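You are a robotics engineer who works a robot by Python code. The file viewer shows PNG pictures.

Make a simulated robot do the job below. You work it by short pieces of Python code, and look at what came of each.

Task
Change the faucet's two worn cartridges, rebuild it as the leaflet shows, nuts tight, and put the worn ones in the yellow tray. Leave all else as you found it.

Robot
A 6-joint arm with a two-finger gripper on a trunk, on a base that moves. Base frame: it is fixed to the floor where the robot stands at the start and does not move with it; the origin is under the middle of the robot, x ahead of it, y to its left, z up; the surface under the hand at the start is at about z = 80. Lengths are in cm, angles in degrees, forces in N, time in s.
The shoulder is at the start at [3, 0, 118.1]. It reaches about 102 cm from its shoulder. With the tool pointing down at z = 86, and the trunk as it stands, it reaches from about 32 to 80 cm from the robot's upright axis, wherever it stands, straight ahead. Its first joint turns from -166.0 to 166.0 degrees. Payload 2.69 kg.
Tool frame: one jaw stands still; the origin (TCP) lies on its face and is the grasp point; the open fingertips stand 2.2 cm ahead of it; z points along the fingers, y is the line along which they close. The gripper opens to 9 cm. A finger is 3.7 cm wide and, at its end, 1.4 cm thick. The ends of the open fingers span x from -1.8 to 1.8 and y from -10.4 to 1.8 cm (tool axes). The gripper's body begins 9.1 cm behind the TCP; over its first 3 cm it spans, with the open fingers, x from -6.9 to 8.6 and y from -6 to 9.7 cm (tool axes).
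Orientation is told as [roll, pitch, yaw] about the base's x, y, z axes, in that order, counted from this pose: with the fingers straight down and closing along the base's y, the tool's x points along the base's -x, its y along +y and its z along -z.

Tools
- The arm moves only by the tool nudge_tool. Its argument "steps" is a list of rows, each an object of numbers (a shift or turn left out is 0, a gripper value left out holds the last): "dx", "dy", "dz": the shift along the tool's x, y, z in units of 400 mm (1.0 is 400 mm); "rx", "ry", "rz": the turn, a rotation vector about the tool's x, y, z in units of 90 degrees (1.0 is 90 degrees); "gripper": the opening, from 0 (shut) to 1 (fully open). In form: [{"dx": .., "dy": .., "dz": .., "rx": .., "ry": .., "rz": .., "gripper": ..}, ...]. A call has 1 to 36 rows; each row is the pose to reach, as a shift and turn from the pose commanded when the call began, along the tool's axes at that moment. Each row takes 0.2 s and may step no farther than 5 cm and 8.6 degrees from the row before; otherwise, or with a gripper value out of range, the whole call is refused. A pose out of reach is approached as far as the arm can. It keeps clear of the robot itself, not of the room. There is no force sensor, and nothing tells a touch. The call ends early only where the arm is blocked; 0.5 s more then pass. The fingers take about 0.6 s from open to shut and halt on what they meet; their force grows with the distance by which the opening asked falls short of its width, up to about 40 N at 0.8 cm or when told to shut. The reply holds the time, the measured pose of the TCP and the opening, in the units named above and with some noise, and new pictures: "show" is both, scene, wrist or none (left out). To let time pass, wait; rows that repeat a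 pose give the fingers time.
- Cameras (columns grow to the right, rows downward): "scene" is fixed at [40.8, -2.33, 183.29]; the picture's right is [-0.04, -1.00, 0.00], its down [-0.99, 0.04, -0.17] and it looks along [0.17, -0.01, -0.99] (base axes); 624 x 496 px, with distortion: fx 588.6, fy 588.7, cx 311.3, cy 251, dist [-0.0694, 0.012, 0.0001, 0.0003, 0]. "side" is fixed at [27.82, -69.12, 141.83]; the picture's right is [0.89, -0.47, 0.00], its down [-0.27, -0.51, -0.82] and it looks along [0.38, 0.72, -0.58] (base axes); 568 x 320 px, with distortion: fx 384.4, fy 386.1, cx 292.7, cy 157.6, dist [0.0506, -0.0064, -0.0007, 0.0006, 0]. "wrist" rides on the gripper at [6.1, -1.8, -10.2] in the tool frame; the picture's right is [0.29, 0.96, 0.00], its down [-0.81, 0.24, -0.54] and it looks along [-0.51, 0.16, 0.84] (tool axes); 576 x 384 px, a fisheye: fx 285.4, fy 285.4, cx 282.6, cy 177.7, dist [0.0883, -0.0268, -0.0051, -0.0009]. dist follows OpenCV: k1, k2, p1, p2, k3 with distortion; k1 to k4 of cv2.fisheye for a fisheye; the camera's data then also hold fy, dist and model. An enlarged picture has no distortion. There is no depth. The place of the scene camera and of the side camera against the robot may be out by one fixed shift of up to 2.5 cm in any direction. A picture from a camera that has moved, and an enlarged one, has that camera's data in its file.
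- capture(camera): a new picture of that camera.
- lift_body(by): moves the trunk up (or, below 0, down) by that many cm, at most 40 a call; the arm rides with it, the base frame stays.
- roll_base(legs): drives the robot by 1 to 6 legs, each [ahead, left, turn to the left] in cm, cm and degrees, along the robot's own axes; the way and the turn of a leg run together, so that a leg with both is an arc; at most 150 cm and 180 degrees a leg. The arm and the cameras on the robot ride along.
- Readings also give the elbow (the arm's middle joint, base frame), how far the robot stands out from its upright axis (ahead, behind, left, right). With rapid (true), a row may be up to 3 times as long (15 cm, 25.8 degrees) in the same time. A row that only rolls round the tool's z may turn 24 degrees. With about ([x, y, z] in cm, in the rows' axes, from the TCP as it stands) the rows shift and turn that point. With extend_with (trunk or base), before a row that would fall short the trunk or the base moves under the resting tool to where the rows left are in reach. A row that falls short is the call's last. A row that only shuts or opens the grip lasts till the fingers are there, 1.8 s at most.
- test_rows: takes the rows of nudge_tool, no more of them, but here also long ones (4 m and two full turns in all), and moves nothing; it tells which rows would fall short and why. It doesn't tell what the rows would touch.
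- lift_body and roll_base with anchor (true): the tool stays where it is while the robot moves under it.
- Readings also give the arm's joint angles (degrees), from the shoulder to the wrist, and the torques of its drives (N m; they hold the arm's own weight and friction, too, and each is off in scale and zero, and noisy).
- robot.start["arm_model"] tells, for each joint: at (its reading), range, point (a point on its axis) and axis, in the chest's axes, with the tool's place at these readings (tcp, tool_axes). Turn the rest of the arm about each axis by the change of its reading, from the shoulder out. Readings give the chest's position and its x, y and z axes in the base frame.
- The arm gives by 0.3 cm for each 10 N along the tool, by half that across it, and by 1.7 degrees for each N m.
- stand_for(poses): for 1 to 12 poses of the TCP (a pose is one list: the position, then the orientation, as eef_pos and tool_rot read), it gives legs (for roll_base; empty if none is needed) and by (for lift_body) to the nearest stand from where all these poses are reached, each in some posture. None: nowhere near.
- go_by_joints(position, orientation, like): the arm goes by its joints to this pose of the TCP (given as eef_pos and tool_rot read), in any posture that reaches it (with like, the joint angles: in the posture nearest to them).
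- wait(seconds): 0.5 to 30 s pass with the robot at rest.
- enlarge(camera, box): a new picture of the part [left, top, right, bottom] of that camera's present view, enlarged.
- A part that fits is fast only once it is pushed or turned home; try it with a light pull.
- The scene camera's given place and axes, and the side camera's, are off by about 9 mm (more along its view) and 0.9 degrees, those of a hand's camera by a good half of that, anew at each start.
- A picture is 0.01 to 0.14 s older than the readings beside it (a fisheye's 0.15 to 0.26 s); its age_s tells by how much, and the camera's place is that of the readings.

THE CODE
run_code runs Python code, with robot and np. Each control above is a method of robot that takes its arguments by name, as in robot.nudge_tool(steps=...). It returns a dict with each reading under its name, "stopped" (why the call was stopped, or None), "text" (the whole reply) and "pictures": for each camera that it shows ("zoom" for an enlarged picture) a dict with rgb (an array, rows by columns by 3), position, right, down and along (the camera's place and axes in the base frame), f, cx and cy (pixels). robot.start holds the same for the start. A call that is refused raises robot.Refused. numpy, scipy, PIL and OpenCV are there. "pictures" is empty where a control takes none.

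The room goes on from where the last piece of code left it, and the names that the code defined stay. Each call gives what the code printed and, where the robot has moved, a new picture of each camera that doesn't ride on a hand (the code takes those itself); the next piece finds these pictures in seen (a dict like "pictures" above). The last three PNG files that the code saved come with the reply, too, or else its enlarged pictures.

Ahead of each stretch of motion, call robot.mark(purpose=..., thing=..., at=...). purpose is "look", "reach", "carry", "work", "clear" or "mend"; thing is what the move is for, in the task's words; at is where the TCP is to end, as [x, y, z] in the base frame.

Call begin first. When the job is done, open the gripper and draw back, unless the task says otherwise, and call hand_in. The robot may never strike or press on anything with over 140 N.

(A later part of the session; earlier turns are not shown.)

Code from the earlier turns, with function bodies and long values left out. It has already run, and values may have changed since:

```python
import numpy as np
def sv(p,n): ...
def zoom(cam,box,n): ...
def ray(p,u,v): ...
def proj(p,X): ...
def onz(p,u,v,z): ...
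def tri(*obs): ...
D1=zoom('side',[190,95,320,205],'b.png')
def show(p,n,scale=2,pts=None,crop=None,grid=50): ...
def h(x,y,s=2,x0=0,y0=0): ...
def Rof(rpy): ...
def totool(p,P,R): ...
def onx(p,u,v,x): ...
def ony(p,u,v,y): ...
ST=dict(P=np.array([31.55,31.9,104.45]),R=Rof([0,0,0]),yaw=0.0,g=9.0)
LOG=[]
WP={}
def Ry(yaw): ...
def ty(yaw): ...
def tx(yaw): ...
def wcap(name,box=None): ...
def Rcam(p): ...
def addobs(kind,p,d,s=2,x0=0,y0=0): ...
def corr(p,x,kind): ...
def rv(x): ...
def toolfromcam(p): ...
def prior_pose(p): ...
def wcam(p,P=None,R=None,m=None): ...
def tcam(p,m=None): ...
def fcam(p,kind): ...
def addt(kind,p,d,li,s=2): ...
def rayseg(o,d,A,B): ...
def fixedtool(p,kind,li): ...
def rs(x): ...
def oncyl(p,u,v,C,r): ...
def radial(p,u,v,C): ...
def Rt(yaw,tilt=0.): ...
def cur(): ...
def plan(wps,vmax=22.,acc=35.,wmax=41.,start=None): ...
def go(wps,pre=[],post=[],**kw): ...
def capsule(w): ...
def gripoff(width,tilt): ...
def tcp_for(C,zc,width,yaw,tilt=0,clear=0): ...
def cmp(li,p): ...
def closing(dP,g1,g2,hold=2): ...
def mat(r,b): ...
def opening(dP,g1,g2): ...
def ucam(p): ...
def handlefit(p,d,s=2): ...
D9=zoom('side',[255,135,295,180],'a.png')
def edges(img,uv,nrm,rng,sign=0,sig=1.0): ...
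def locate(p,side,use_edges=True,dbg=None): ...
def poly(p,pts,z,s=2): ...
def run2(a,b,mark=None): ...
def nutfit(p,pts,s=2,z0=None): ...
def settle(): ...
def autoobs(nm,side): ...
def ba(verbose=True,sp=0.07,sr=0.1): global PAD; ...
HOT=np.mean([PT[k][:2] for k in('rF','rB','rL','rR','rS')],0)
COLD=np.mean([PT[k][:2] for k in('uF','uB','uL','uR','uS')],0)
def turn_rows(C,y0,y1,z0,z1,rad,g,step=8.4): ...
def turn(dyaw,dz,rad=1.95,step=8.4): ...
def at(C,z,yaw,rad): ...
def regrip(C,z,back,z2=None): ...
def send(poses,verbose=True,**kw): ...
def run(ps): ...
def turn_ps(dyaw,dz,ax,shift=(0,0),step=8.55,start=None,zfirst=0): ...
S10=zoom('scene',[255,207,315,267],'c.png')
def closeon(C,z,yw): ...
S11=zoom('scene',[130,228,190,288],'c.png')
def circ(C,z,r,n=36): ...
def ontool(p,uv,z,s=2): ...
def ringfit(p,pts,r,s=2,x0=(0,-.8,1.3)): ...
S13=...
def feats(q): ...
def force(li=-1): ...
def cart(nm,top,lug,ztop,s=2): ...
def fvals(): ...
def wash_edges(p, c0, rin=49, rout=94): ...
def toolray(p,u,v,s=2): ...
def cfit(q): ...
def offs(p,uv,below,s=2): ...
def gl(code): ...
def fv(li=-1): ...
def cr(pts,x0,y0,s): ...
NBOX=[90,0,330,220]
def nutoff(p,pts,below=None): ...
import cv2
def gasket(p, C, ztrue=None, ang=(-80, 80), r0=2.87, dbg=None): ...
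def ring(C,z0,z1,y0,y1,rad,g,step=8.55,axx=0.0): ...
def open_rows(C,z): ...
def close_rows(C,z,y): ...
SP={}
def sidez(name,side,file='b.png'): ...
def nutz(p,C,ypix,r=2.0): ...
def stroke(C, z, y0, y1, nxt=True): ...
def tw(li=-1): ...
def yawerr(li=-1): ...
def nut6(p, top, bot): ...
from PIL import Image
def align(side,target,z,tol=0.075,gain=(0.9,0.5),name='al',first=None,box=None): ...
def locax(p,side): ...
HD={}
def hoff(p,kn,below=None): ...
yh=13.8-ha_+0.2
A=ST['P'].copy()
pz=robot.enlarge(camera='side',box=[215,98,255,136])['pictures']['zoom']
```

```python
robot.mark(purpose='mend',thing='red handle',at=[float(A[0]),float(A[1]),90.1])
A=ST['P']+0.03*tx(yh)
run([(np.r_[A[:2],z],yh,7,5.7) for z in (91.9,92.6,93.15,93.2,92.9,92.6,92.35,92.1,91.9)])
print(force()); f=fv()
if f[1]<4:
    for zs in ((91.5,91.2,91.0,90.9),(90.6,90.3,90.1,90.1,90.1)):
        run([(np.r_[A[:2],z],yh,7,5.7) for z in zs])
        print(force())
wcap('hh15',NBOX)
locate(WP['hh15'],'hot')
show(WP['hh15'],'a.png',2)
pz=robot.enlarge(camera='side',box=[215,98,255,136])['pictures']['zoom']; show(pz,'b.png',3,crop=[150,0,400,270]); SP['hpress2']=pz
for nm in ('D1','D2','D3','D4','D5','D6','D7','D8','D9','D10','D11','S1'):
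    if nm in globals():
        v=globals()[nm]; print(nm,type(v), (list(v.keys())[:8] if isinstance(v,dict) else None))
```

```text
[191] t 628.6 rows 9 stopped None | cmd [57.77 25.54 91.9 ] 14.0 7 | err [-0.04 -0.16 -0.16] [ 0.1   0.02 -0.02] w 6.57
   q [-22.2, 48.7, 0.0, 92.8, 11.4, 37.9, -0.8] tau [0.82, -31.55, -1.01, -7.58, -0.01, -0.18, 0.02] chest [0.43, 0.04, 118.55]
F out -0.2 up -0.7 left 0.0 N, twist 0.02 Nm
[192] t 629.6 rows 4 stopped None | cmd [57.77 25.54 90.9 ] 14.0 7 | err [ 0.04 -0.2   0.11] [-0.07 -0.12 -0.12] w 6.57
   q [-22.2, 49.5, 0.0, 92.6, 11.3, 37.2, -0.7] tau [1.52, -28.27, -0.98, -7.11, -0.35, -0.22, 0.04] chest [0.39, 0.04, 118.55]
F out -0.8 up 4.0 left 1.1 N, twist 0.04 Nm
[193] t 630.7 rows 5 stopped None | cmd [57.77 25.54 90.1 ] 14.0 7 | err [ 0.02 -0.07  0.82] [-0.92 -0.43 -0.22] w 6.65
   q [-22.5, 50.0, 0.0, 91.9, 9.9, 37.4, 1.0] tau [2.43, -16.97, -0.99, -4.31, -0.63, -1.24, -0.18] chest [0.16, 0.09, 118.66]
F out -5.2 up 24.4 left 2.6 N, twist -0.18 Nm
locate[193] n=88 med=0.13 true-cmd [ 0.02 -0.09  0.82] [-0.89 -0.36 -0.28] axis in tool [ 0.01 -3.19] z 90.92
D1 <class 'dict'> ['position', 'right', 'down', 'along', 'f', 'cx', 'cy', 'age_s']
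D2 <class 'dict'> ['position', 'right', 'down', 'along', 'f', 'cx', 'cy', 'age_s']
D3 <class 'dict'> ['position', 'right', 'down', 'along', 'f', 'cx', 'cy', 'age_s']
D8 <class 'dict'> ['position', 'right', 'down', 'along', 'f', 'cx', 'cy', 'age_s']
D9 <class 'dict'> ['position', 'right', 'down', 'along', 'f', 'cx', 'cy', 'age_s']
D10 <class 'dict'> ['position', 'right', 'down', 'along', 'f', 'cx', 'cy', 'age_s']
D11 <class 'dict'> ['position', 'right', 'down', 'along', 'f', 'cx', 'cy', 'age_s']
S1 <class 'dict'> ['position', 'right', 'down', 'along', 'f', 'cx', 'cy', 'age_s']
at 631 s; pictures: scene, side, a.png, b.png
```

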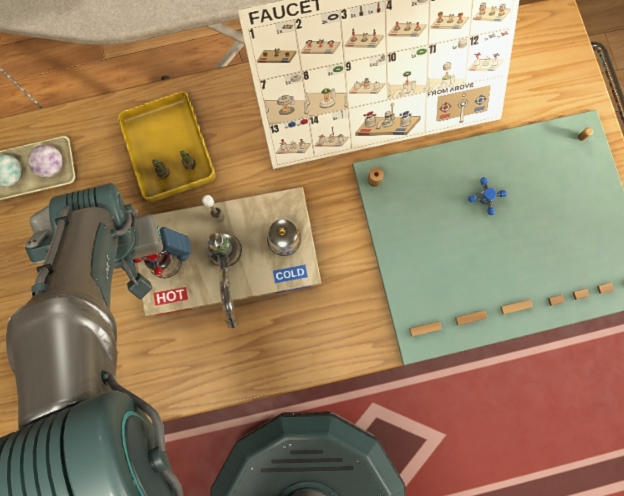

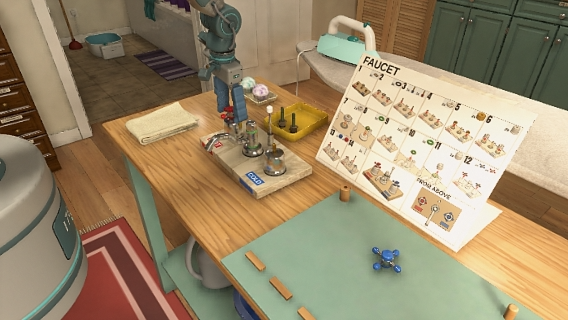

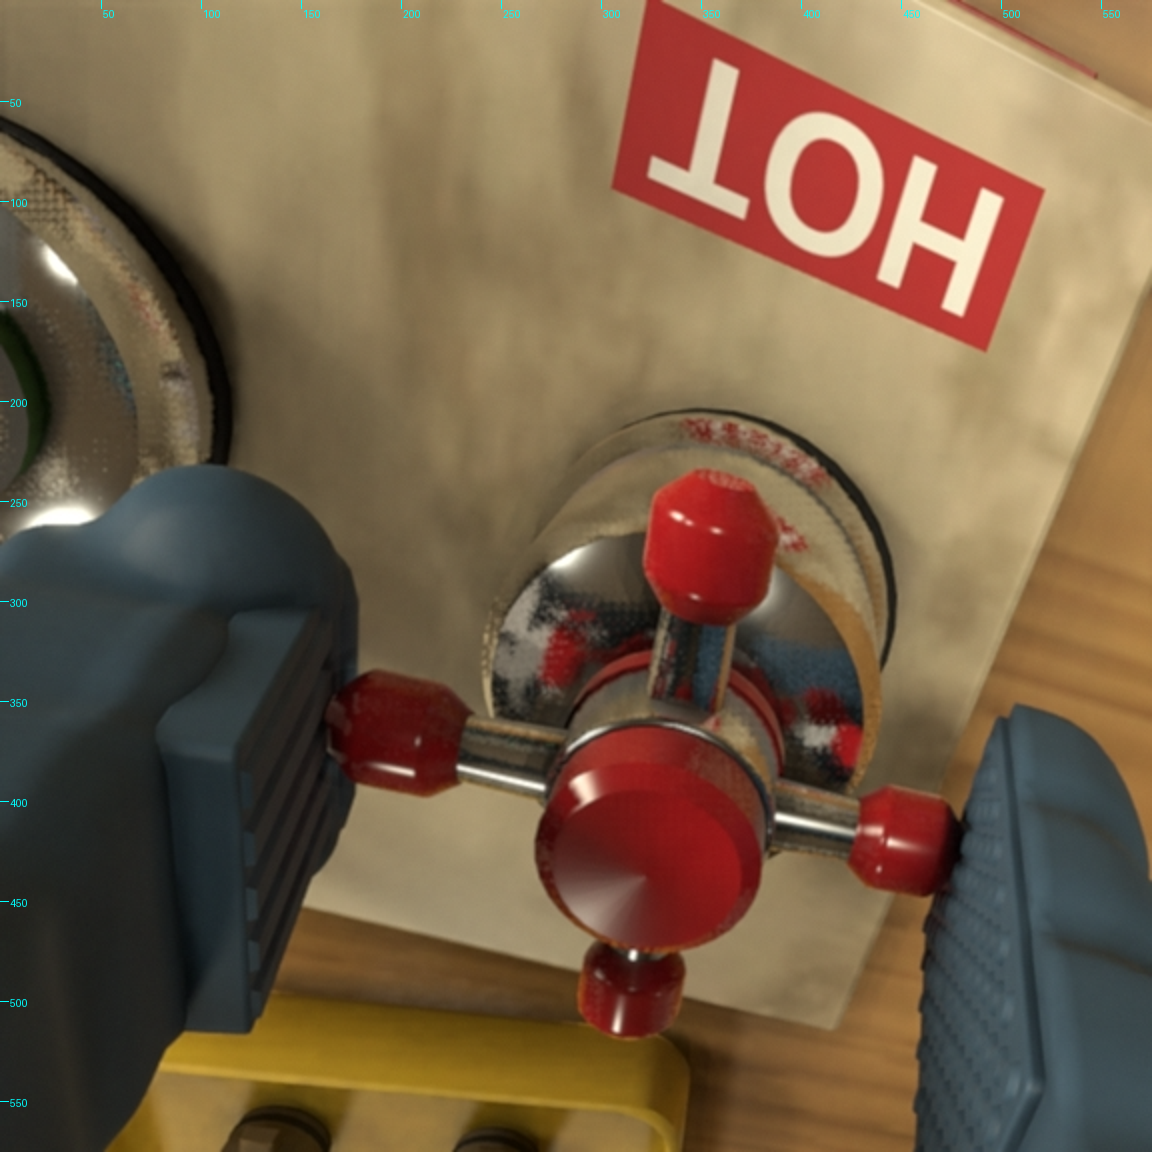

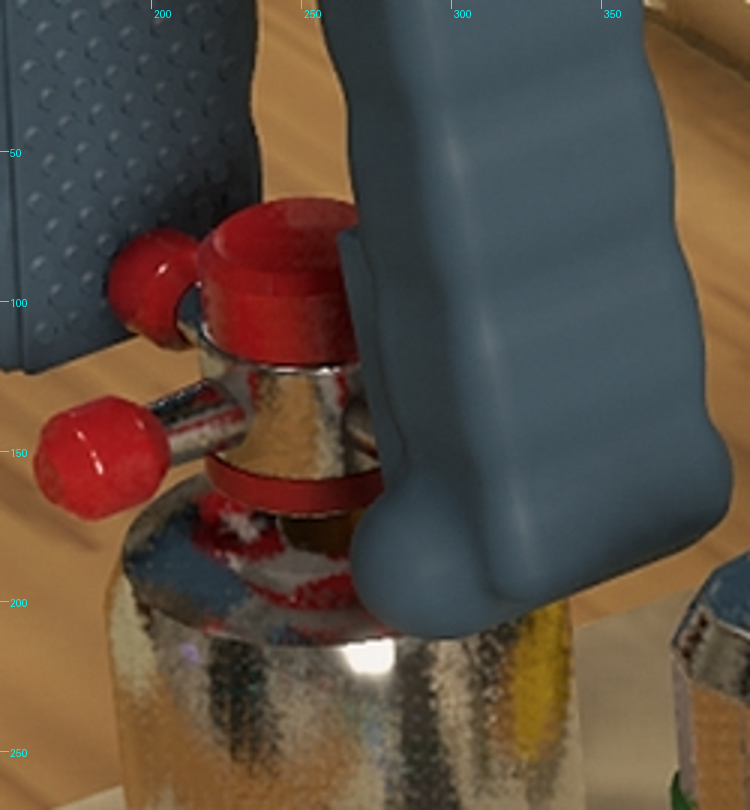

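```python
def warp(src,dst):
    H_,W_=dst['rgb'].shape[:2]
    u,v=np.meshgrid(np.arange(W_),np.arange(H_))
    d=np.array(dst['along'])+((u-dst['cx'])/dst['f'])[...,None]*np.array(dst['right'])+((v-dst['cy'])/dst['f'])[...,None]*np.array(dst['down'])
    z=d@np.array(src['along'])
    uu=(d@np.array(src['right']))/z*src['f']+src['cx']; vv=(d@np.array(src['down']))/z*src['f']+src['cy']
    return cv2.remap(src['rgb'],uu.astype(np.float32),vv.astype(np.float32),cv2.INTER_CUBIC)
cands=[n_ for n_,v in list(globals().items()) if isinstance(v,dict) and 'rgb' in v and 'position' in v]
for n_ in cands:
    v=globals()[n_]; print(n_,np.round(v['position'],1),round(v['f']),round(v['cx']),round(v['cy']))
ims=[np.asarray(Image.fromarray(globals()[n_]['rgb']).resize((420,300))) for n_ in ('D1','D2','D3','D8','D9','S1')]
Image.fromarray(np.vstack([np.hstack(ims[:3]),np.hstack(ims[3:])])).save('a.png')
```

```text
w0 [ 25.6  30.  114.7] 285 283 178
zg [ 40.8  -2.3 183.3] 2478 1353 -601
p [ 53.8 -35.2  93.4] 285 283 178
z1 [ 25.6  30.  114.7] 199 426 149
z2 [ 25.6  30.  114.7] 450 185 154
z3 [ 25.6  30.  114.7] 744 741 112
S1 [ 40.8  -2.3 183.3] 1735 569 236
D1 [ 27.8 -69.1 141.8] 1122 394 182
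W1 [ 25.6  30.  114.7] 744 741 112
wt [  6.   -2.1 -10.2] 285 283 178
za [ 25.6  30.  114.7] 634 943 418
zb [ 25.6  30.  114.7] 859 182 213
zc [ 40.8  -2.3 183.3] 3341 1643 -938
Dg [ 27.8 -69.1 141.8] 1308 505 479
Dg2 [ 27.8 -69.1 141.8] 2338 664 678
S2 [ 40.8  -2.3 183.3] 1558 -222 76
D2 [ 27.8 -69.1 141.8] 857 246 -39
D3 [ 27.8 -69.1 141.8] 2242 373 189
S3 [ 40.8  -2.3 183.3] 4468 -212 808
d3 [ 28.5 -68.7 140.8] 2242 373 189
Dg3 [ 27.8 -69.1 141.8] 1765 548 399
pw [ 60.2 -21.3  94.2] 214 117 458
Dg4 [ 27.8 -69.1 141.8] 1765 548 399
Dg5 [ 27.8 -69.1 141.8] 1235 69 24
S4 [ 40.8  -2.3 183.3] 1264 142 240
Dg6 [ 27.8 -69.1 141.8] 1542 115 230
s4 [ 42.6  -2.2 180. ] 1264 142 240
d2 [ 28.9 -68.6 140.9] 857 246 -39
Dg7 [ 27.8 -69.1 141.8] 854 323 270
S5 [ 40.8  -2.3 183.3] 2281 551 447
D8 [ 27.8 -69.1 141.8] 1370 418 222
D9 [ 27.8 -69.1 141.8] 2739 410 160
S6 [ 40.8  -2.3 183.3] 4866 530 364
S7 [ 40.8  -2.3 183.3] 4840 1563 190
d9 [ 28.9 -68.6 140.9] 2739 410 160
D10 [ 27.8 -69.1 141.8] 916 326 242
D11 [ 27.8 -69.1 141.8] 2739 410 160
D12 [ 27.8 -69.1 141.8] 1379 26 -222
S8 [ 40.8  -2.3 183.3] 4866 530 364
S9 [ 40.8  -2.3 183.3] 4840 1563 190
D13 [ 27.8 -69.1 141.8] 2739 694 372
d11 [ 28.8 -68.6 140.6] 2739 410 160
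D14 [ 27.8 -69.1 141.8] 916 326 242
sd [ 28.8 -68.6 140.4] 384 293 158
d14 [ 28.8 -68.6 140.4] 916 326 242
D15 [ 27.8 -69.1 141.8] 2739 410 160
D16 [ 27.8 -69.1 141.8] 2739 410 160
D17 [ 27.8 -69.1 141.8] 2739 410 160
D18 [ 27.8 -69.1 141.8] 2739 410 160
D19 [ 27.8 -69.1 141.8] 2739 410 160
D20 [ 27.8 -69.1 141.8] 2739 410 160
D21 [ 27.8 -69.1 141.8] 2739 410 160
D22 [ 27.8 -69.1 141.8] 2739 410 160
D23a [ 27.8 -69.1 141.8] 2739 410 160
D23 [ 27.8 -69.1 141.8] 2739 410 160
D24 [ 27.8 -69.1 141.8] 2739 410 160
D25 [ 27.8 -69.1 141.8] 2739 410 160
D26 [ 27.8 -69.1 141.8] 2739 410 160
S10 [ 40.8  -2.3 183.3] 4866 530 364
d26 [ 28.8 -68.4 140.5] 2739 410 160
s10 [ 42.4  -2.2 179.8] 4866 530 364
Dn [ 27.8 -69.1 141.8] 1466 351 -256
dn [ 28.8 -68.4 140.5] 1466 351 -256
s2 [ 42.4  -2.2 179.8] 1558 -222 76
c [ 42.4  -2.2 179.8] 8947 742 552
D27 [ 27.8 -69.1 141.8] 2739 694 372
D28 [ 27.8 -69.1 141.8] 2739 694 372
D29 [ 27.8 -69.1 141.8] 2739 694 372
S11 [ 40.8  -2.3 183.3] 4840 1563 190
D30 [ 27.8 -69.1 141.8] 2739 410 160
d30 [ 28.8 -68.4 140.5] 2739 410 160
D31 [ 27.8 -69.1 141.8] 2739 410 231
D32 [ 27.8 -69.1 141.8] 2739 694 372
S12 [ 40.8  -2.3 183.3] 4388 -1684 -123
d32 [ 28.8 -68.4 140.5] 2739 694 372
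S13 [ 40.8  -2.3 183.3] 1735 569 236
S14 [ 40.8  -2.3 183.3] 2207 848 650
s14 [ 42.4  -2.2 179.8] 2207 848 650
D33 [ 27.8 -69.1 141.8] 2739 410 160
D34 [ 27.8 -69.1 141.8] 1765 273 376
D35 [ 27.8 -69.1 141.8] 1235 340 263
S15 [ 40.8  -2.3 183.3] 3009 -454 -82
s15 [ 42.4  -2.2 179.8] 3009 -454 -82
D36 [ 27.8 -69.1 141.8] 2739 694 372
D37 [ 27.8 -69.1 141.8] 2739 694 372
pz [ 27.8 -69.1 141.8] 3248 770 500
pz2 [ 40.8  -2.3 183.3] 5287 1656 172
pz3 [ 40.8  -2.3 183.3] 5861 -2301 -222
v [ 40.8  -2.3 183.3] 5861 -2301 -222
pzn [ 40.8  -2.3 183.3] 3989 -978 50
pzc [ 40.8  -2.3 183.3] 2896 -437 241
pzh [ 40.8  -2.3 183.3] 2784 -373 480
pzs [ 40.8  -2.3 183.3] 8947 2670 187
pzs2 [ 40.8  -2.3 183.3] 8947 742 552
p_ [ 40.8  -2.3 183.3] 8947 742 552
at 631 s; pictures: a.png
```

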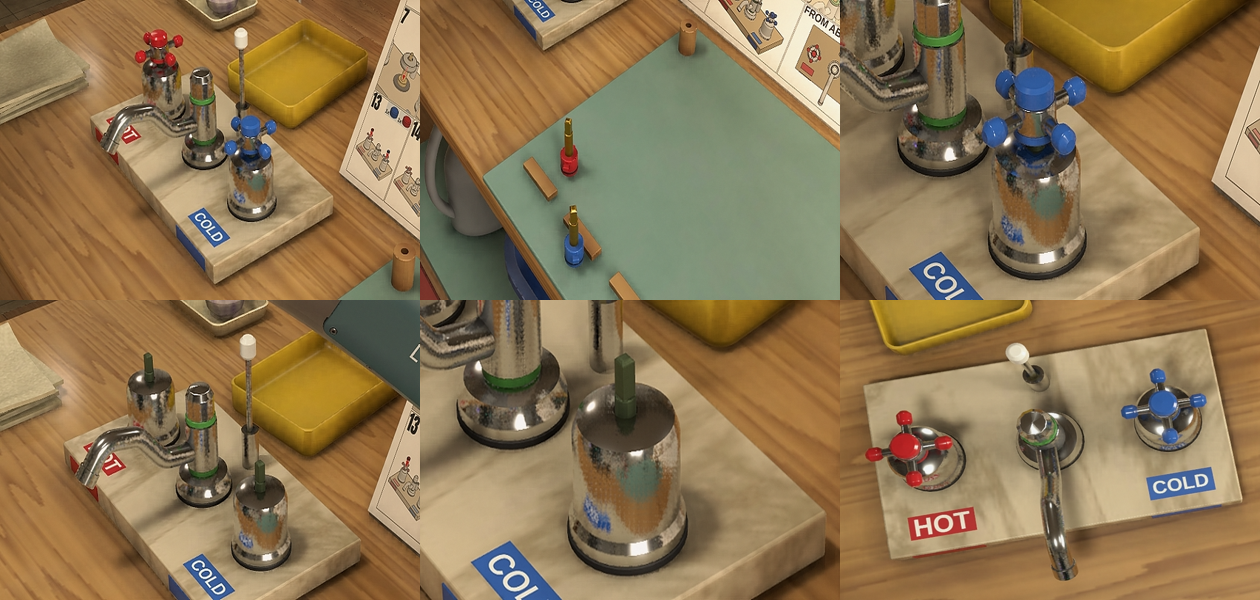

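```python
now=SP['hpress2']
w1=warp(D1,now)
a_=w1[0:270,150:400]; b_=now['rgb'][0:270,150:400]
im=Image.fromarray(np.hstack([a_,b_])).resize((1500,810),Image.BICUBIC)
from PIL import ImageDraw
dr=ImageDraw.Draw(im)
for yy in (198,365,515): dr.line([(0,yy),(1500,yy)],fill=(0,255,255))
im.save('a.png')
w2=warp(D9,SP['ccov'])
Image.fromarray(np.hstack([w2[30:300,150:400],SP['ccov']['rgb'][30:300,150:400]])).resize((1500,810),Image.BICUBIC).save('b.png')
```

```text
at 631 s; pictures: a.png, b.png
```

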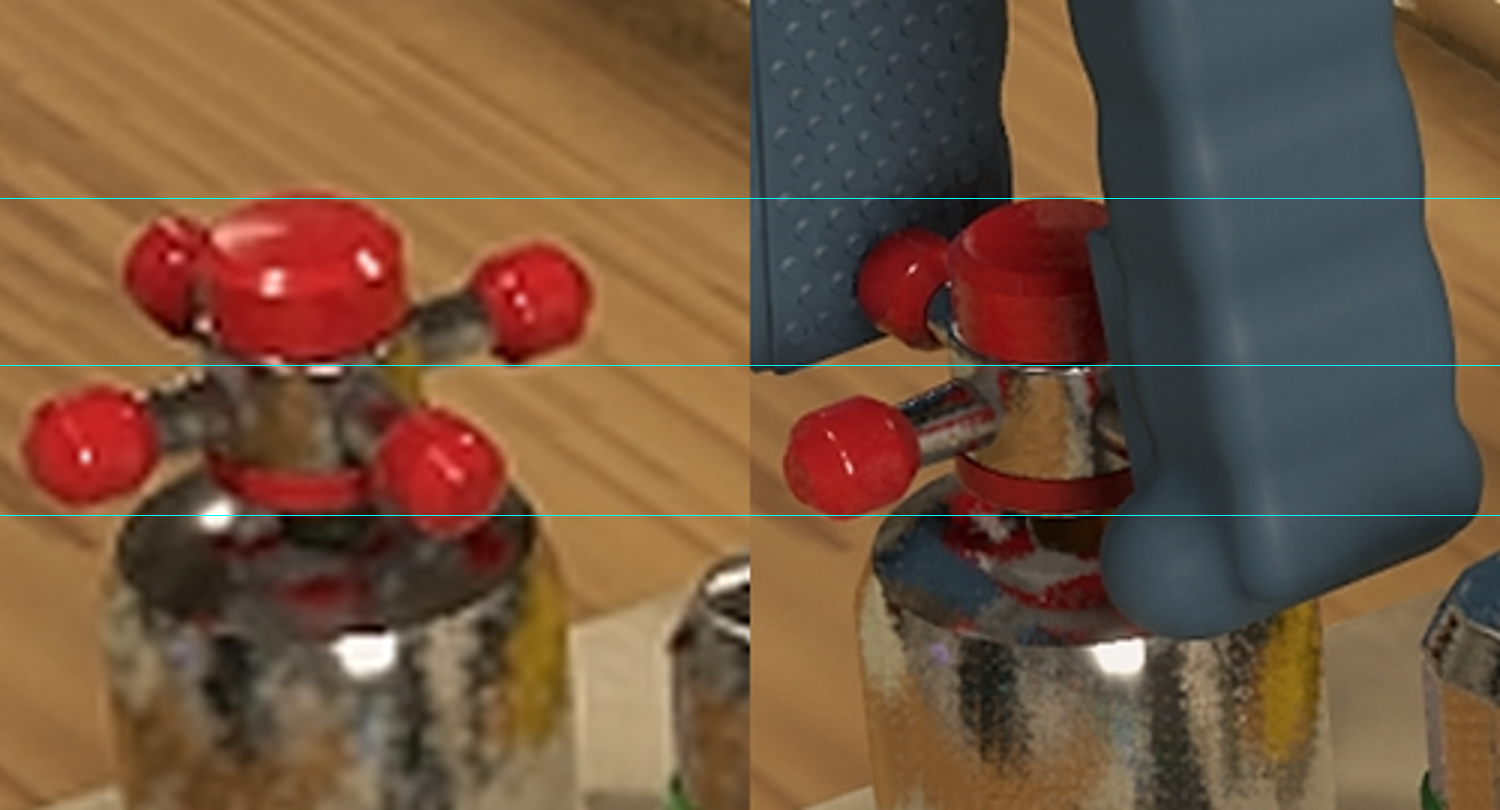

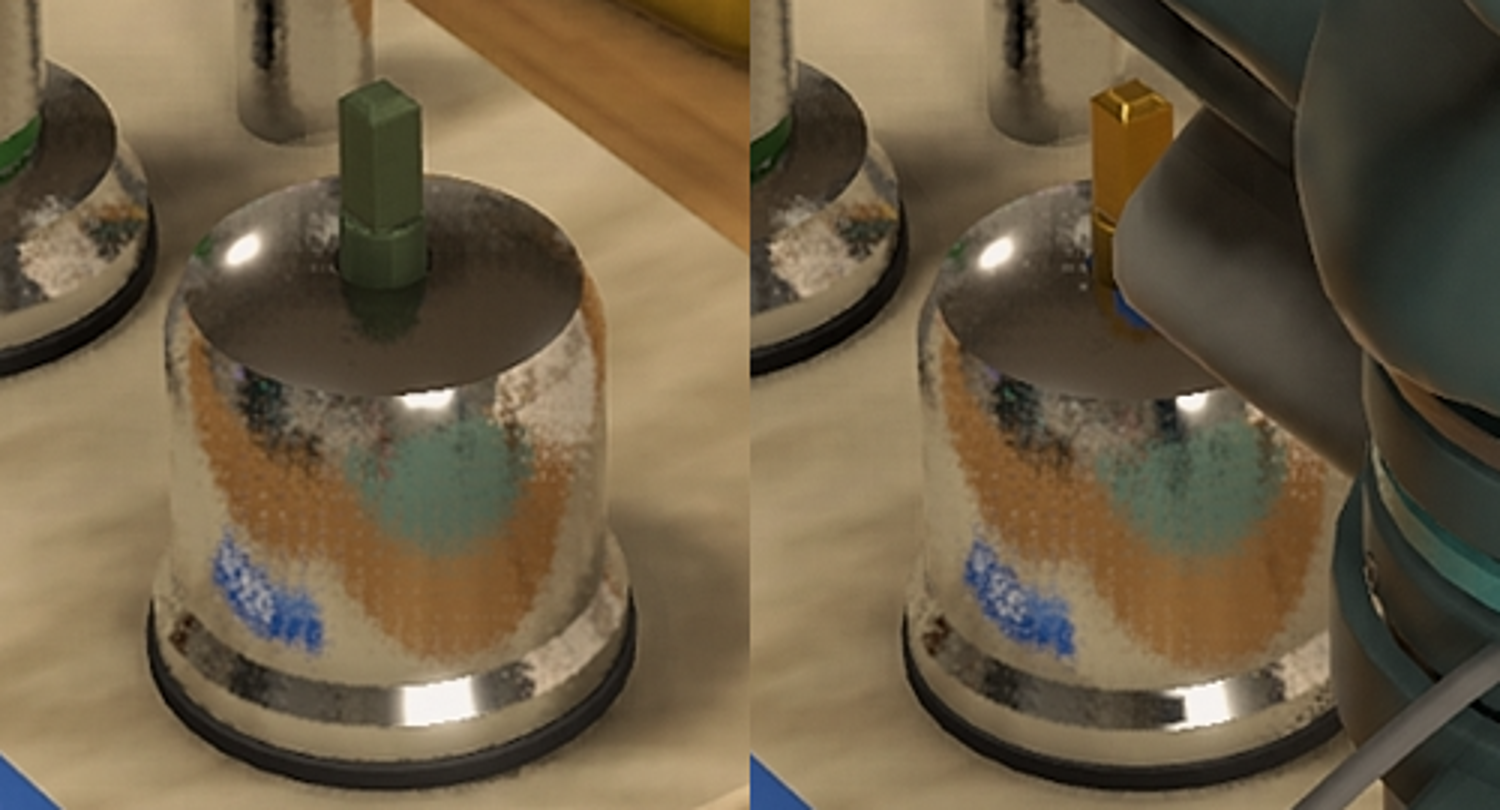

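```python
robot.mark(purpose='work',thing='red handle',at=[float(A[0]),float(A[1]),91.3])
run([(np.r_[A[:2],z],yh,7,5.7) for z in (90.6,91.05,91.32,91.32,91.32)])
print(force()); f=fv()
wcap('hh16',NBOX)
locate(WP['hh16'],'hot')
pz=robot.enlarge(camera='side',box=[215,98,255,136])['pictures']['zoom']; SP['hpull3']=pz
im=Image.fromarray(np.hstack([SP['hpress2']['rgb'][0:270,150:400],pz['rgb'][0:270,150:400]])).resize((1500,810),Image.BICUBIC)
dr=ImageDraw.Draw(im)
for yy in (198,365,515): dr.line([(0,yy),(1500,yy)],fill=(0,255,255))
im.save('a.png')
```

```text
[194] t 631.8 rows 5 stopped None | cmd [57.77 25.54 91.32] 14.0 7 | err [ 0.02 -0.09 -0.31] [ 0.32 -0.02 -0.02] w 6.58
   q [-22.0, 49.2, 0.0, 92.8, 11.9, 37.3, -1.4] tau [3.57, -32.36, -0.63, -6.69, -0.87, 0.01, -0.04] chest [0.5, 0.22, 118.59]
F out 0.9 up -1.4 left 4.4 N, twist -0.04 Nm
locate[194] n=87 med=0.15 true-cmd [ 0.06 -0.14 -0.23] [ 0.27  0.03 -0.06] axis in tool [ 0.04 -3.13] z 91.09
at 632 s; pictures: scene, side, a.png
```

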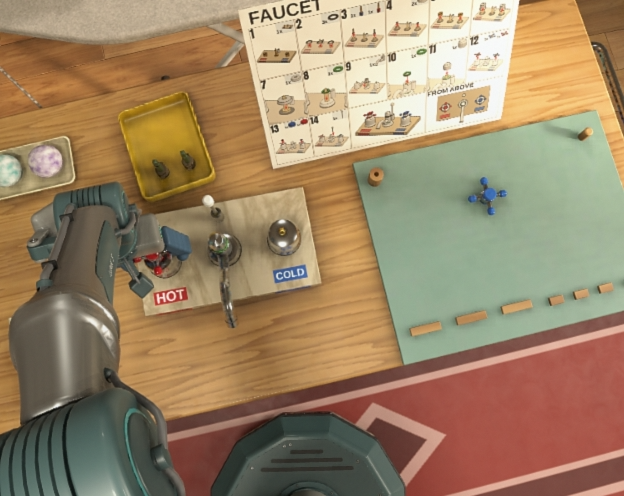

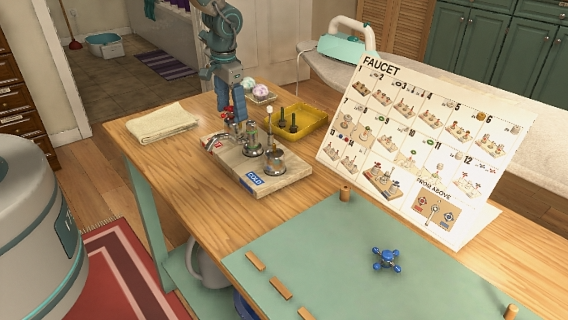

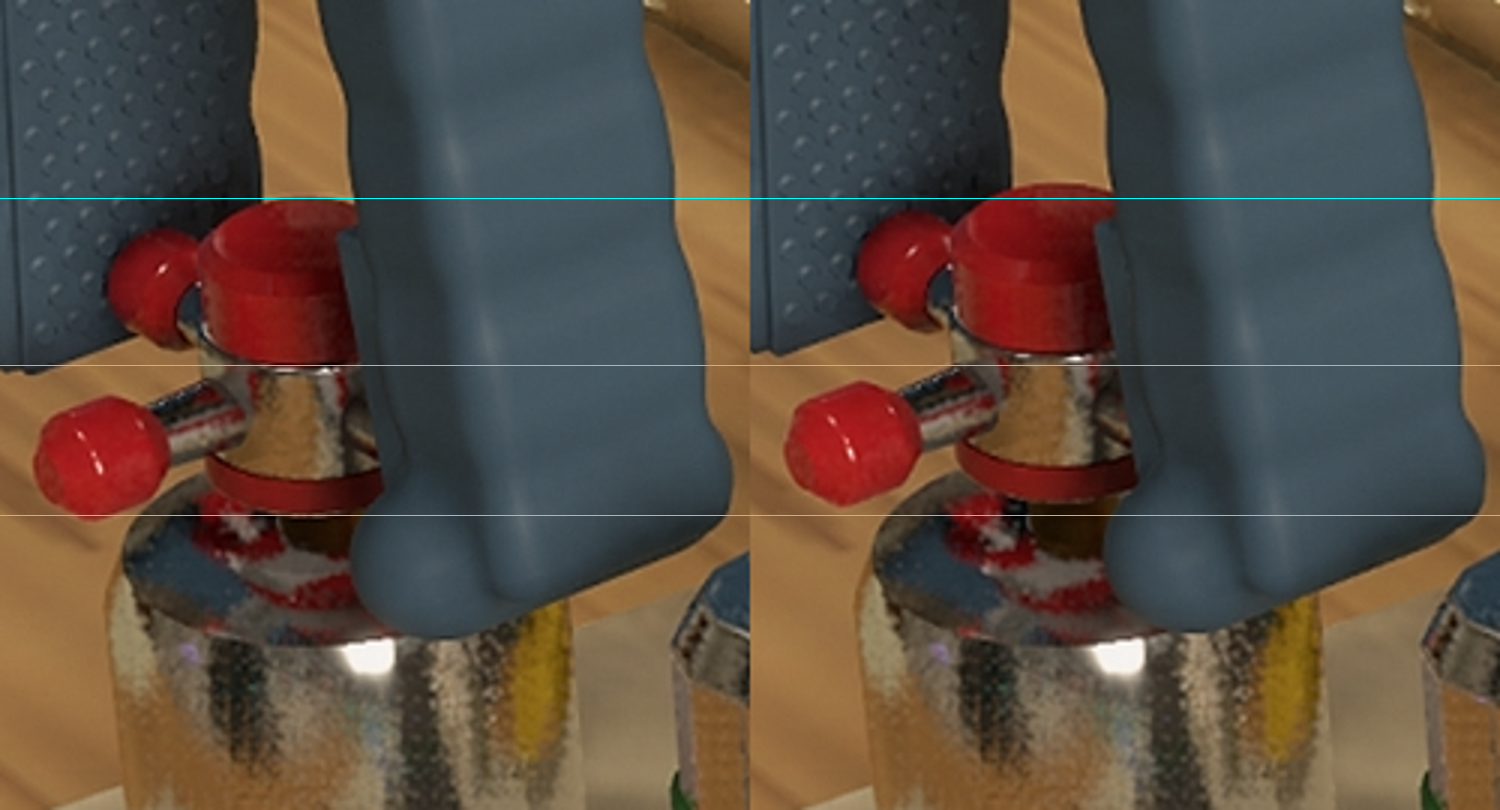

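```python
def tile(names,box,s=2,file='a.png'):
    ims=[]
    for n_ in names:
        p=WP[n_]; im=p['rgb']
        # bring both enlargement boxes to about the same place
        dx=0 if abs(p['cx']-475.2)>5 else 75
        ims.append(im[box[1]:box[3],box[0]+dx:box[2]+dx])
    im=np.hstack(ims); Image.fromarray(im).resize((im.shape[1]*s,im.shape[0]*s),Image.BICUBIC).save(file)
tile(['co1','co2','ho1','ho2'],[310,270,470,550],2,'a.png')
print([(n_,WP[n_]['li'],round(LOG[WP[n_]['li']]['yaw'],1),force(WP[n_]['li'])) for n_ in ['co1','co2','co3','ho1','ho2','cw1','cw2','cw3','hw1','hw2']])
for n_ in ['co1','co2','co3']: locate(WP[n_],'cold')
for n_ in ['ho1','ho2']: locate(WP[n_],'hot')
ims=[np.asarray(Image.fromarray(globals()[n_]['rgb']).resize((624,496))) for n_ in ('S10','S11','S13','S14')]
Image.fromarray(np.vstack([np.hstack(ims[:2]),np.hstack(ims[2:])])).save('b.png')
```

```text
[('co1', 73, 9.1, 'F out 0.0 up 0.2 left -0.1 N, twist -0.06 Nm'), ('co2', 74, 9.1, 'F out 0.4 up 1.0 left 1.8 N, twist -0.01 Nm'), ('co3', 75, 9.1, 'F out -0.0 up 0.3 left -0.1 N, twist -0.01 Nm'), ('ho1', 78, 9.1, 'F out -0.6 up 0.4 left 0.7 N, twist -0.01 Nm'), ('ho2', 79, 9.1, 'F out 0.4 up -0.3 left 0.7 N, twist 0.02 Nm'), ('cw1', 66, 9.1, 'F out 0.3 up -0.5 left 0.0 N, twist 0.05 Nm'), ('cw2', 67, 9.1, 'F out 0.2 up 0.2 left 0.1 N, twist -0.02 Nm'), ('cw3', 68, 9.1, 'F out 0.1 up -0.2 left 0.0 N, twist -0.08 Nm'), ('hw1', 70, 99.1, 'F out 0.9 up -0.2 left 0.2 N, twist -0.01 Nm'), ('hw2', 71, 99.1, 'F out 1.0 up 0.4 left 0.2 N, twist -0.03 Nm')]
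locate[73] n=88 med=0.14 true-cmd [ 0.04  0.07 -0.03] [0.15 0.13 0.13] axis in tool [ 0.05 -0.95] z 88.37
locate[74] n=81 med=0.18 true-cmd [-0.   -0.05 -0.1 ] [0.39 0.22 0.14] axis in tool [-0.06 -0.37] z 88.25
locate[75] n=88 med=0.10 true-cmd [-0.05 -0.03 -0.25] [0.2  0.2  0.13] axis in tool [-0.1 -0.4] z 91.1
locate[78] n=88 med=0.18 true-cmd [ 0.    0.02 -0.02] [-0.19  0.15  0.09] axis in tool [-0.04 -0.82] z 88.33
locate[79] n=81 med=0.18 true-cmd [-0.03 -0.03 -0.1 ] [-0.24  0.34  0.14] axis in tool [-0.04 -0.4 ] z 88.25
at 632 s; pictures: a.png, b.png
```

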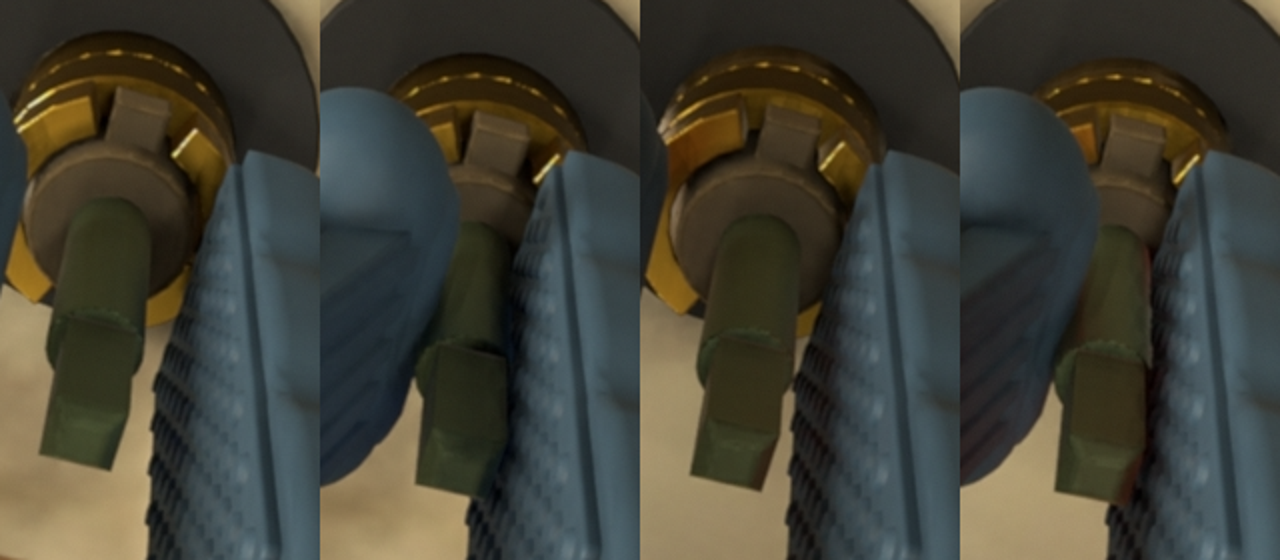

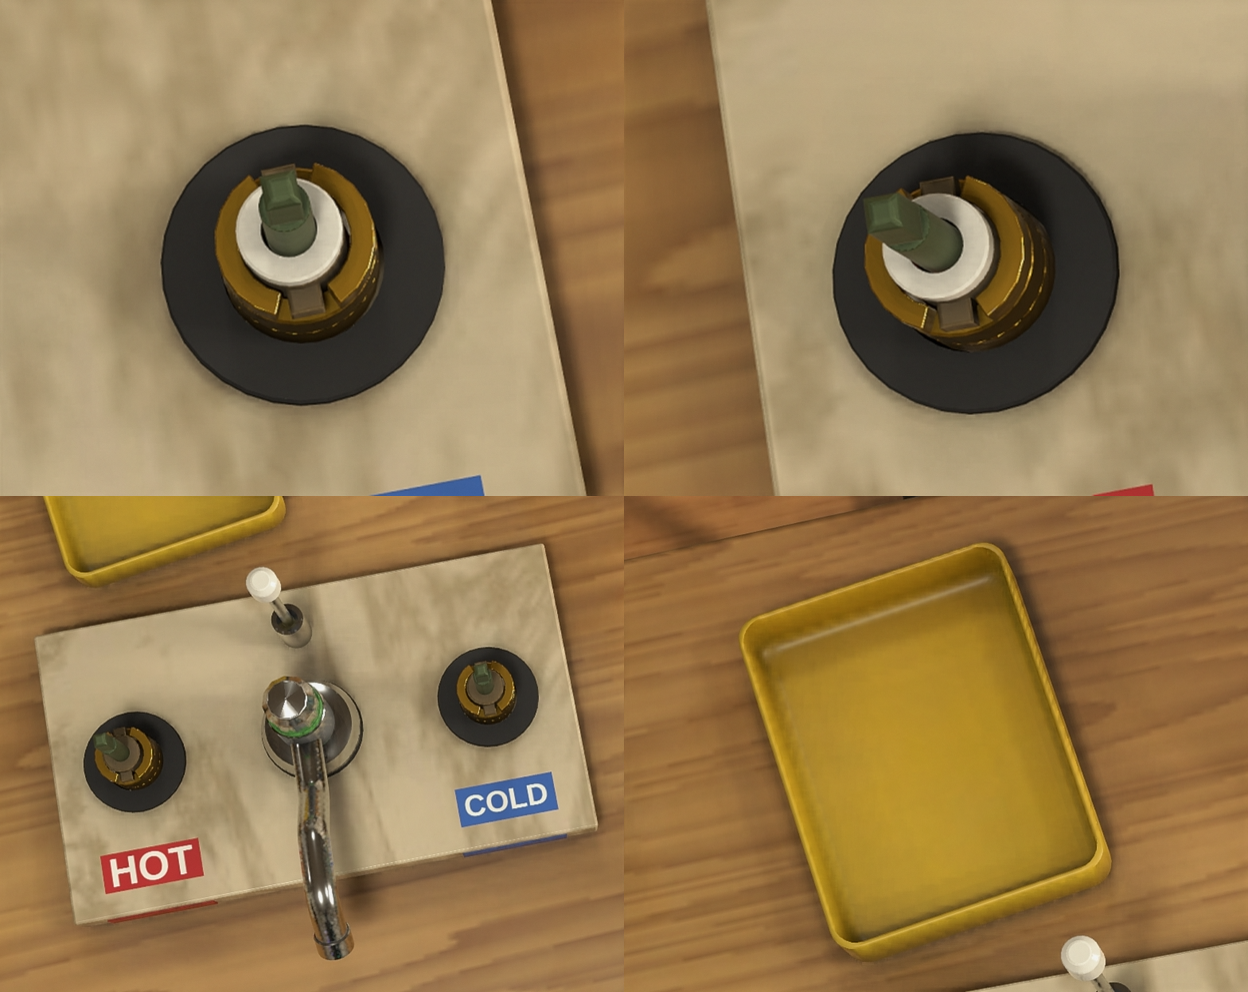

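```python
def overlay(p,C,box,s):
    c=fcam(p,'scene')
    im=Image.fromarray(p['rgb']).crop(box).resize(((box[2]-box[0])*s,(box[3]-box[1])*s),Image.BICUBIC)
    dr=ImageDraw.Draw(im)
    def poly(X,col):
        uv=(proj(c,X)+0.5-[box[0],box[1]])*s
        dr.line([tuple(u) for u in uv]+[tuple(uv[0])],fill=col)
    a=np.radians(9.3); R_=np.array([[np.cos(a),-np.sin(a)],[np.sin(a),np.cos(a)]])
    sq=np.array([[1,1],[1,-1],[-1,-1],[-1,1]])
    poly(np.c_[C+(sq*0.34)@R_.T,np.full(4,89.92)],(255,0,255))
    poly(np.c_[C+(sq*[1.5,0.33])@R_.T,np.full(4,85.33)],(0,255,255))
    poly(circ(C,85.33,1.585,36),(255,255,255))
    return np.asarray(im)
i1=overlay(S10,COLD,(205,150,395,350),3); i2=overlay(S11,HOT,(230,160,420,360),3)
Image.fromarray(np.hstack([i1,i2])).save('a.png')
i3=overlay(S13,COLD,(452,155,520,227),8); i4=overlay(S13,HOT,(88,222,156,294),8)
Image.fromarray(np.hstack([i3,i4])).save('b.png')
```

```text
at 632 s; pictures: a.png, b.png
```

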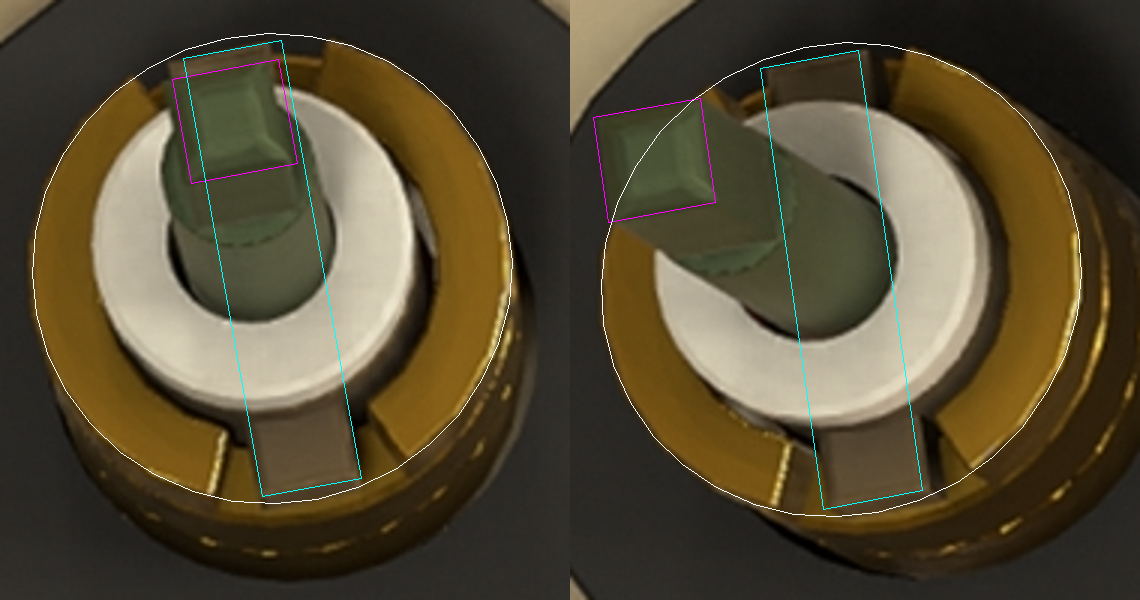

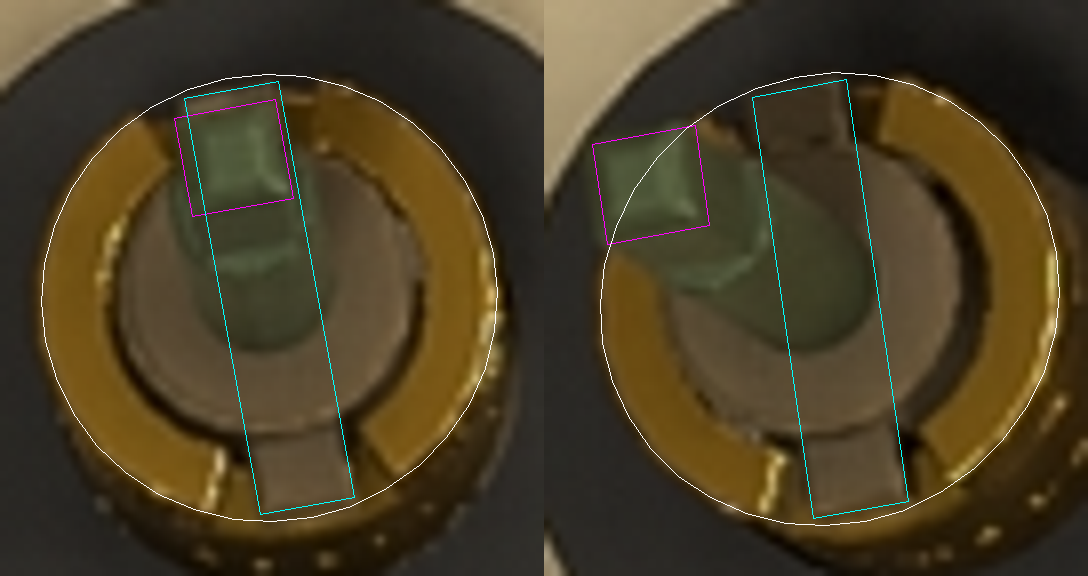

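```python
A=ST['P']+0.02*ty(yh)
robot.mark(purpose='work',thing='red handle',at=[float(A[0]),float(A[1]),90.0])
run([(np.r_[A[:2],z],yh,7,5.7) for z in (91.9,92.6,93.15,93.2,92.9,92.6,92.35,92.1,91.9)])
print(force()); f=fv()
if f[1]<4:
    run([(np.r_[A[:2],z],yh,7,5.7) for z in (91.5,91.1,90.7,90.3,89.95,89.85,89.85)])
    print(force())
wcap('hh17',NBOX)
locate(WP['hh17'],'hot')
pz=robot.enlarge(camera='side',box=[215,98,255,136])['pictures']['zoom']; SP['hpress3']=pz
im=Image.fromarray(np.hstack([SP['hpress2']['rgb'][0:270,150:400],pz['rgb'][0:270,150:400]])).resize((1500,810),Image.BICUBIC)
dr=ImageDraw.Draw(im)
for yy in (198,365,515): dr.line([(0,yy),(1500,yy)],fill=(0,255,255))
im.save('a.png')
```

```text
[195] t 633.9 rows 9 stopped None | cmd [57.76 25.56 91.9 ] 14.0 7 | err [ 0.08 -0.12 -0.21] [ 0.12 -0.07 -0.02] w 6.65
   q [-22.2, 48.7, 0.0, 92.6, 11.4, 38.0, -0.8] tau [0.88, -31.62, -0.83, -7.69, 0.23, -0.16, -0.05] chest [0.45, 0.16, 118.48]
F out -0.1 up -0.9 left 0.1 N, twist -0.05 Nm
[196] t 635.4 rows 7 stopped None | cmd [57.76 25.56 89.85] 14.0 7 | err [-0.08 -0.01  0.92] [-1.04 -0.36 -0.32] w 6.65
   q [-22.6, 50.1, 0.0, 91.8, 9.7, 37.4, 1.2] tau [2.4, -16.47, -0.8, -3.81, -0.47, -1.2, -0.27] chest [0.12, 0.05, 118.57]
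F out -4.9 up 25.5 left 2.5 N, twist -0.27 Nm
locate[196] n=88 med=0.15 true-cmd [ 0.05 -0.08  1.03] [-1.01 -0.33 -0.29] axis in tool [ 0.04 -3.21] z 90.88
at 635 s; pictures: scene, side, a.png
```

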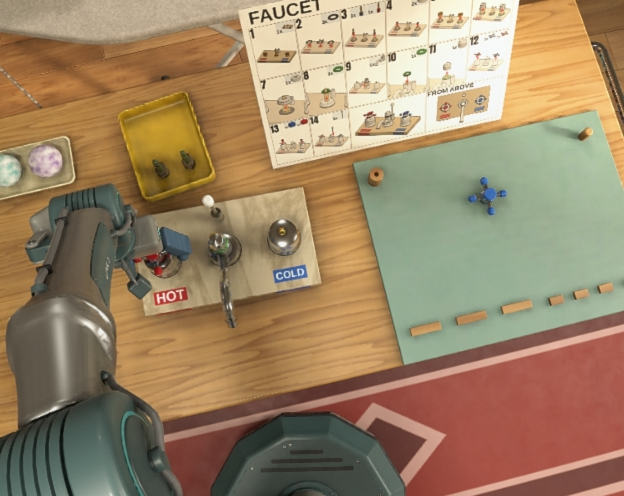

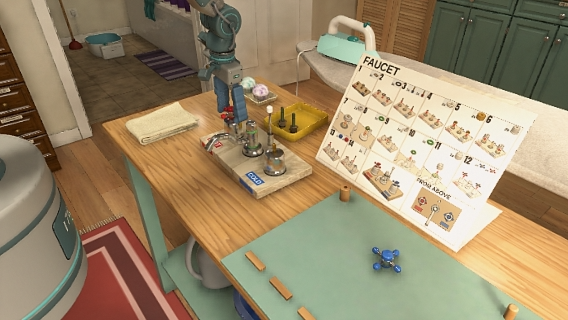

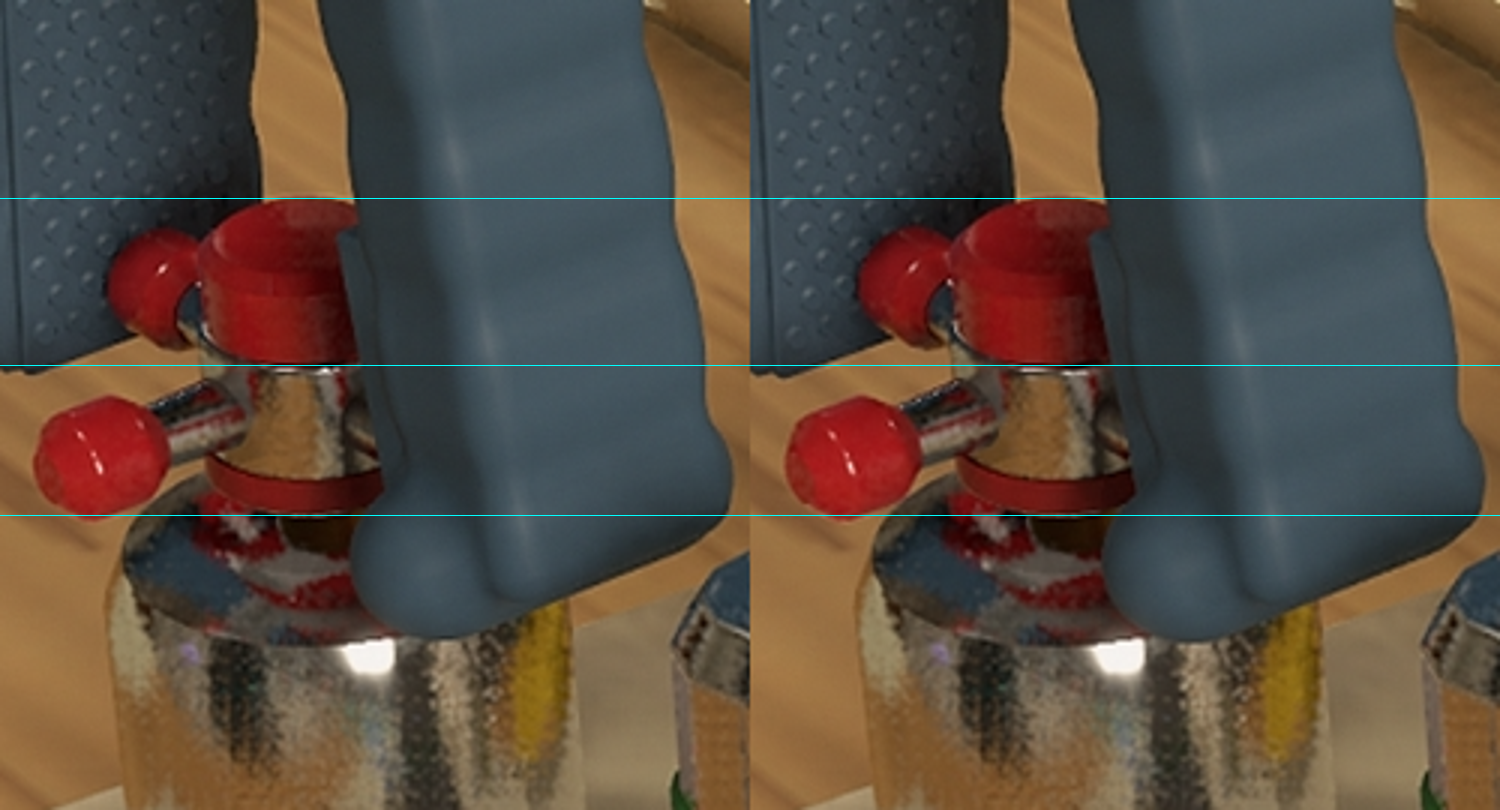

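```python
T=ST['P'].copy(); T[2]=90.98
robot.mark(purpose='clear',thing='red handle',at=[57.65,25.95,96.0])
o=[(T-[0,0,0.55],yh,7,5.7),(T,yh,7,5.7),(T,yh,7,7.2),(T+0.2*ty(yh)+[0,0,0.1],yh,7,7.7),(T+0.45*ty(yh)+[0,0,0.35],yh,7,8.0)]
top=o[-1][0].copy(); top[2]=97.0
yb=8.4
G=np.r_[HD['ch'],83.32]+3.62*ty(yb)-0.05*tx(yb)
ps=plan([dict(p=top,yaw=yh,tilt=7,g=8.0,r=2.0),dict(p=np.r_[59.0,6.0,97.0],yaw=12,tilt=7,g=8.0,r=6),dict(p=np.r_[G[:2],91.0],yaw=yb,tilt=7,g=8.0,r=3.0),dict(p=np.r_[G[:2],86.0],yaw=yb,tilt=7,g=8.0,r=0.3),dict(p=G,yaw=yb,tilt=7,g=8.0,v=7)],start=o[-1])
for q in ps: print(np.round(q[0],2),round(q[1],1),round(q[2],1),q[3])
k=3
ps2=ps+[ps[-1]]*2
run2(o+ps2[:k],ps2[k:],dict(purpose='reach',thing='blue handle',at=[float(x) for x in np.round(G,2)]))
print(force())
wcap('ch5',NBOX)
show(WP['ch5'],'a.png',2)
pz=robot.enlarge(camera='side',box=[215,98,255,136])['pictures']['zoom']; SP['hdone']=pz
im=Image.fromarray(np.hstack([warp(D1,pz)[0:270,150:400],pz['rgb'][0:270,150:400]])).resize((1500,810),Image.BICUBIC)
dr=ImageDraw.Draw(im)
for yy in (198,365,515): dr.line([(0,yy),(1500,yy)],fill=(0,255,255))
im.save('b.png')
```

```text
[57.66 26.   92.02] 14.0 7.0 8.0
[57.66 26.   94.07] 14.0 7.0 8.0
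[57.74 24.74 96.91] 13.9 7.0 8.0
[58.03 20.42 97.  ] 13.5 7.0 8.0
[58.32 16.08 97.  ] 13.0 7.0 8.0
[58.62 11.73 97.  ] 12.6 7.0 8.0
[59.07  7.41 96.86] 12.1 7.0 8.0
[59.82  3.14 96.45] 11.7 7.0 8.0
[60.84 -1.04 95.81] 11.3 7.0 8.0
[61.93 -5.2  95.1 ] 10.9 7.0 8.0
[63.02 -9.36 94.4 ] 10.4 7.0 8.0
[ 64.11 -13.51  93.69] 10.0 7.0 8.0
[ 65.19 -17.67  92.98] 9.6 7.0 8.0
[ 66.28 -21.83  92.28] 9.2 7.0 8.0
[ 67.37 -25.98  91.57] 8.7 7.0 8.0
[ 68.21 -29.2   89.7 ] 8.4 7.0 8.0
[ 68.26 -29.37  86.95] 8.4 7.0 8.0
[ 68.26 -29.37  85.39] 8.4 7.0 8.0
[ 68.26 -29.37  84.01] 8.4 7.0 8.0
[ 68.26 -29.37  83.32] 8.4 7.0 8.0
[197] t 641.8 rows 27 stopped None | cmd [ 68.26 -29.37  83.32] 8.4 7.0 | err [ 0.2  -0.1  -0.09] [ 0.01 -0.1   0.2 ] w 8.01
   q [26.2, 74.5, 0.0, 50.9, 6.8, 58.5, -38.7] tau [1.09, -37.82, -0.76, -8.89, 0.13, -0.08, 0.03] chest [0.48, -0.22, 118.54]
F out 0.2 up 0.8 left 0.4 N, twist 0.03 Nm
at 642 s; pictures: scene, side, a.png, b.png
```

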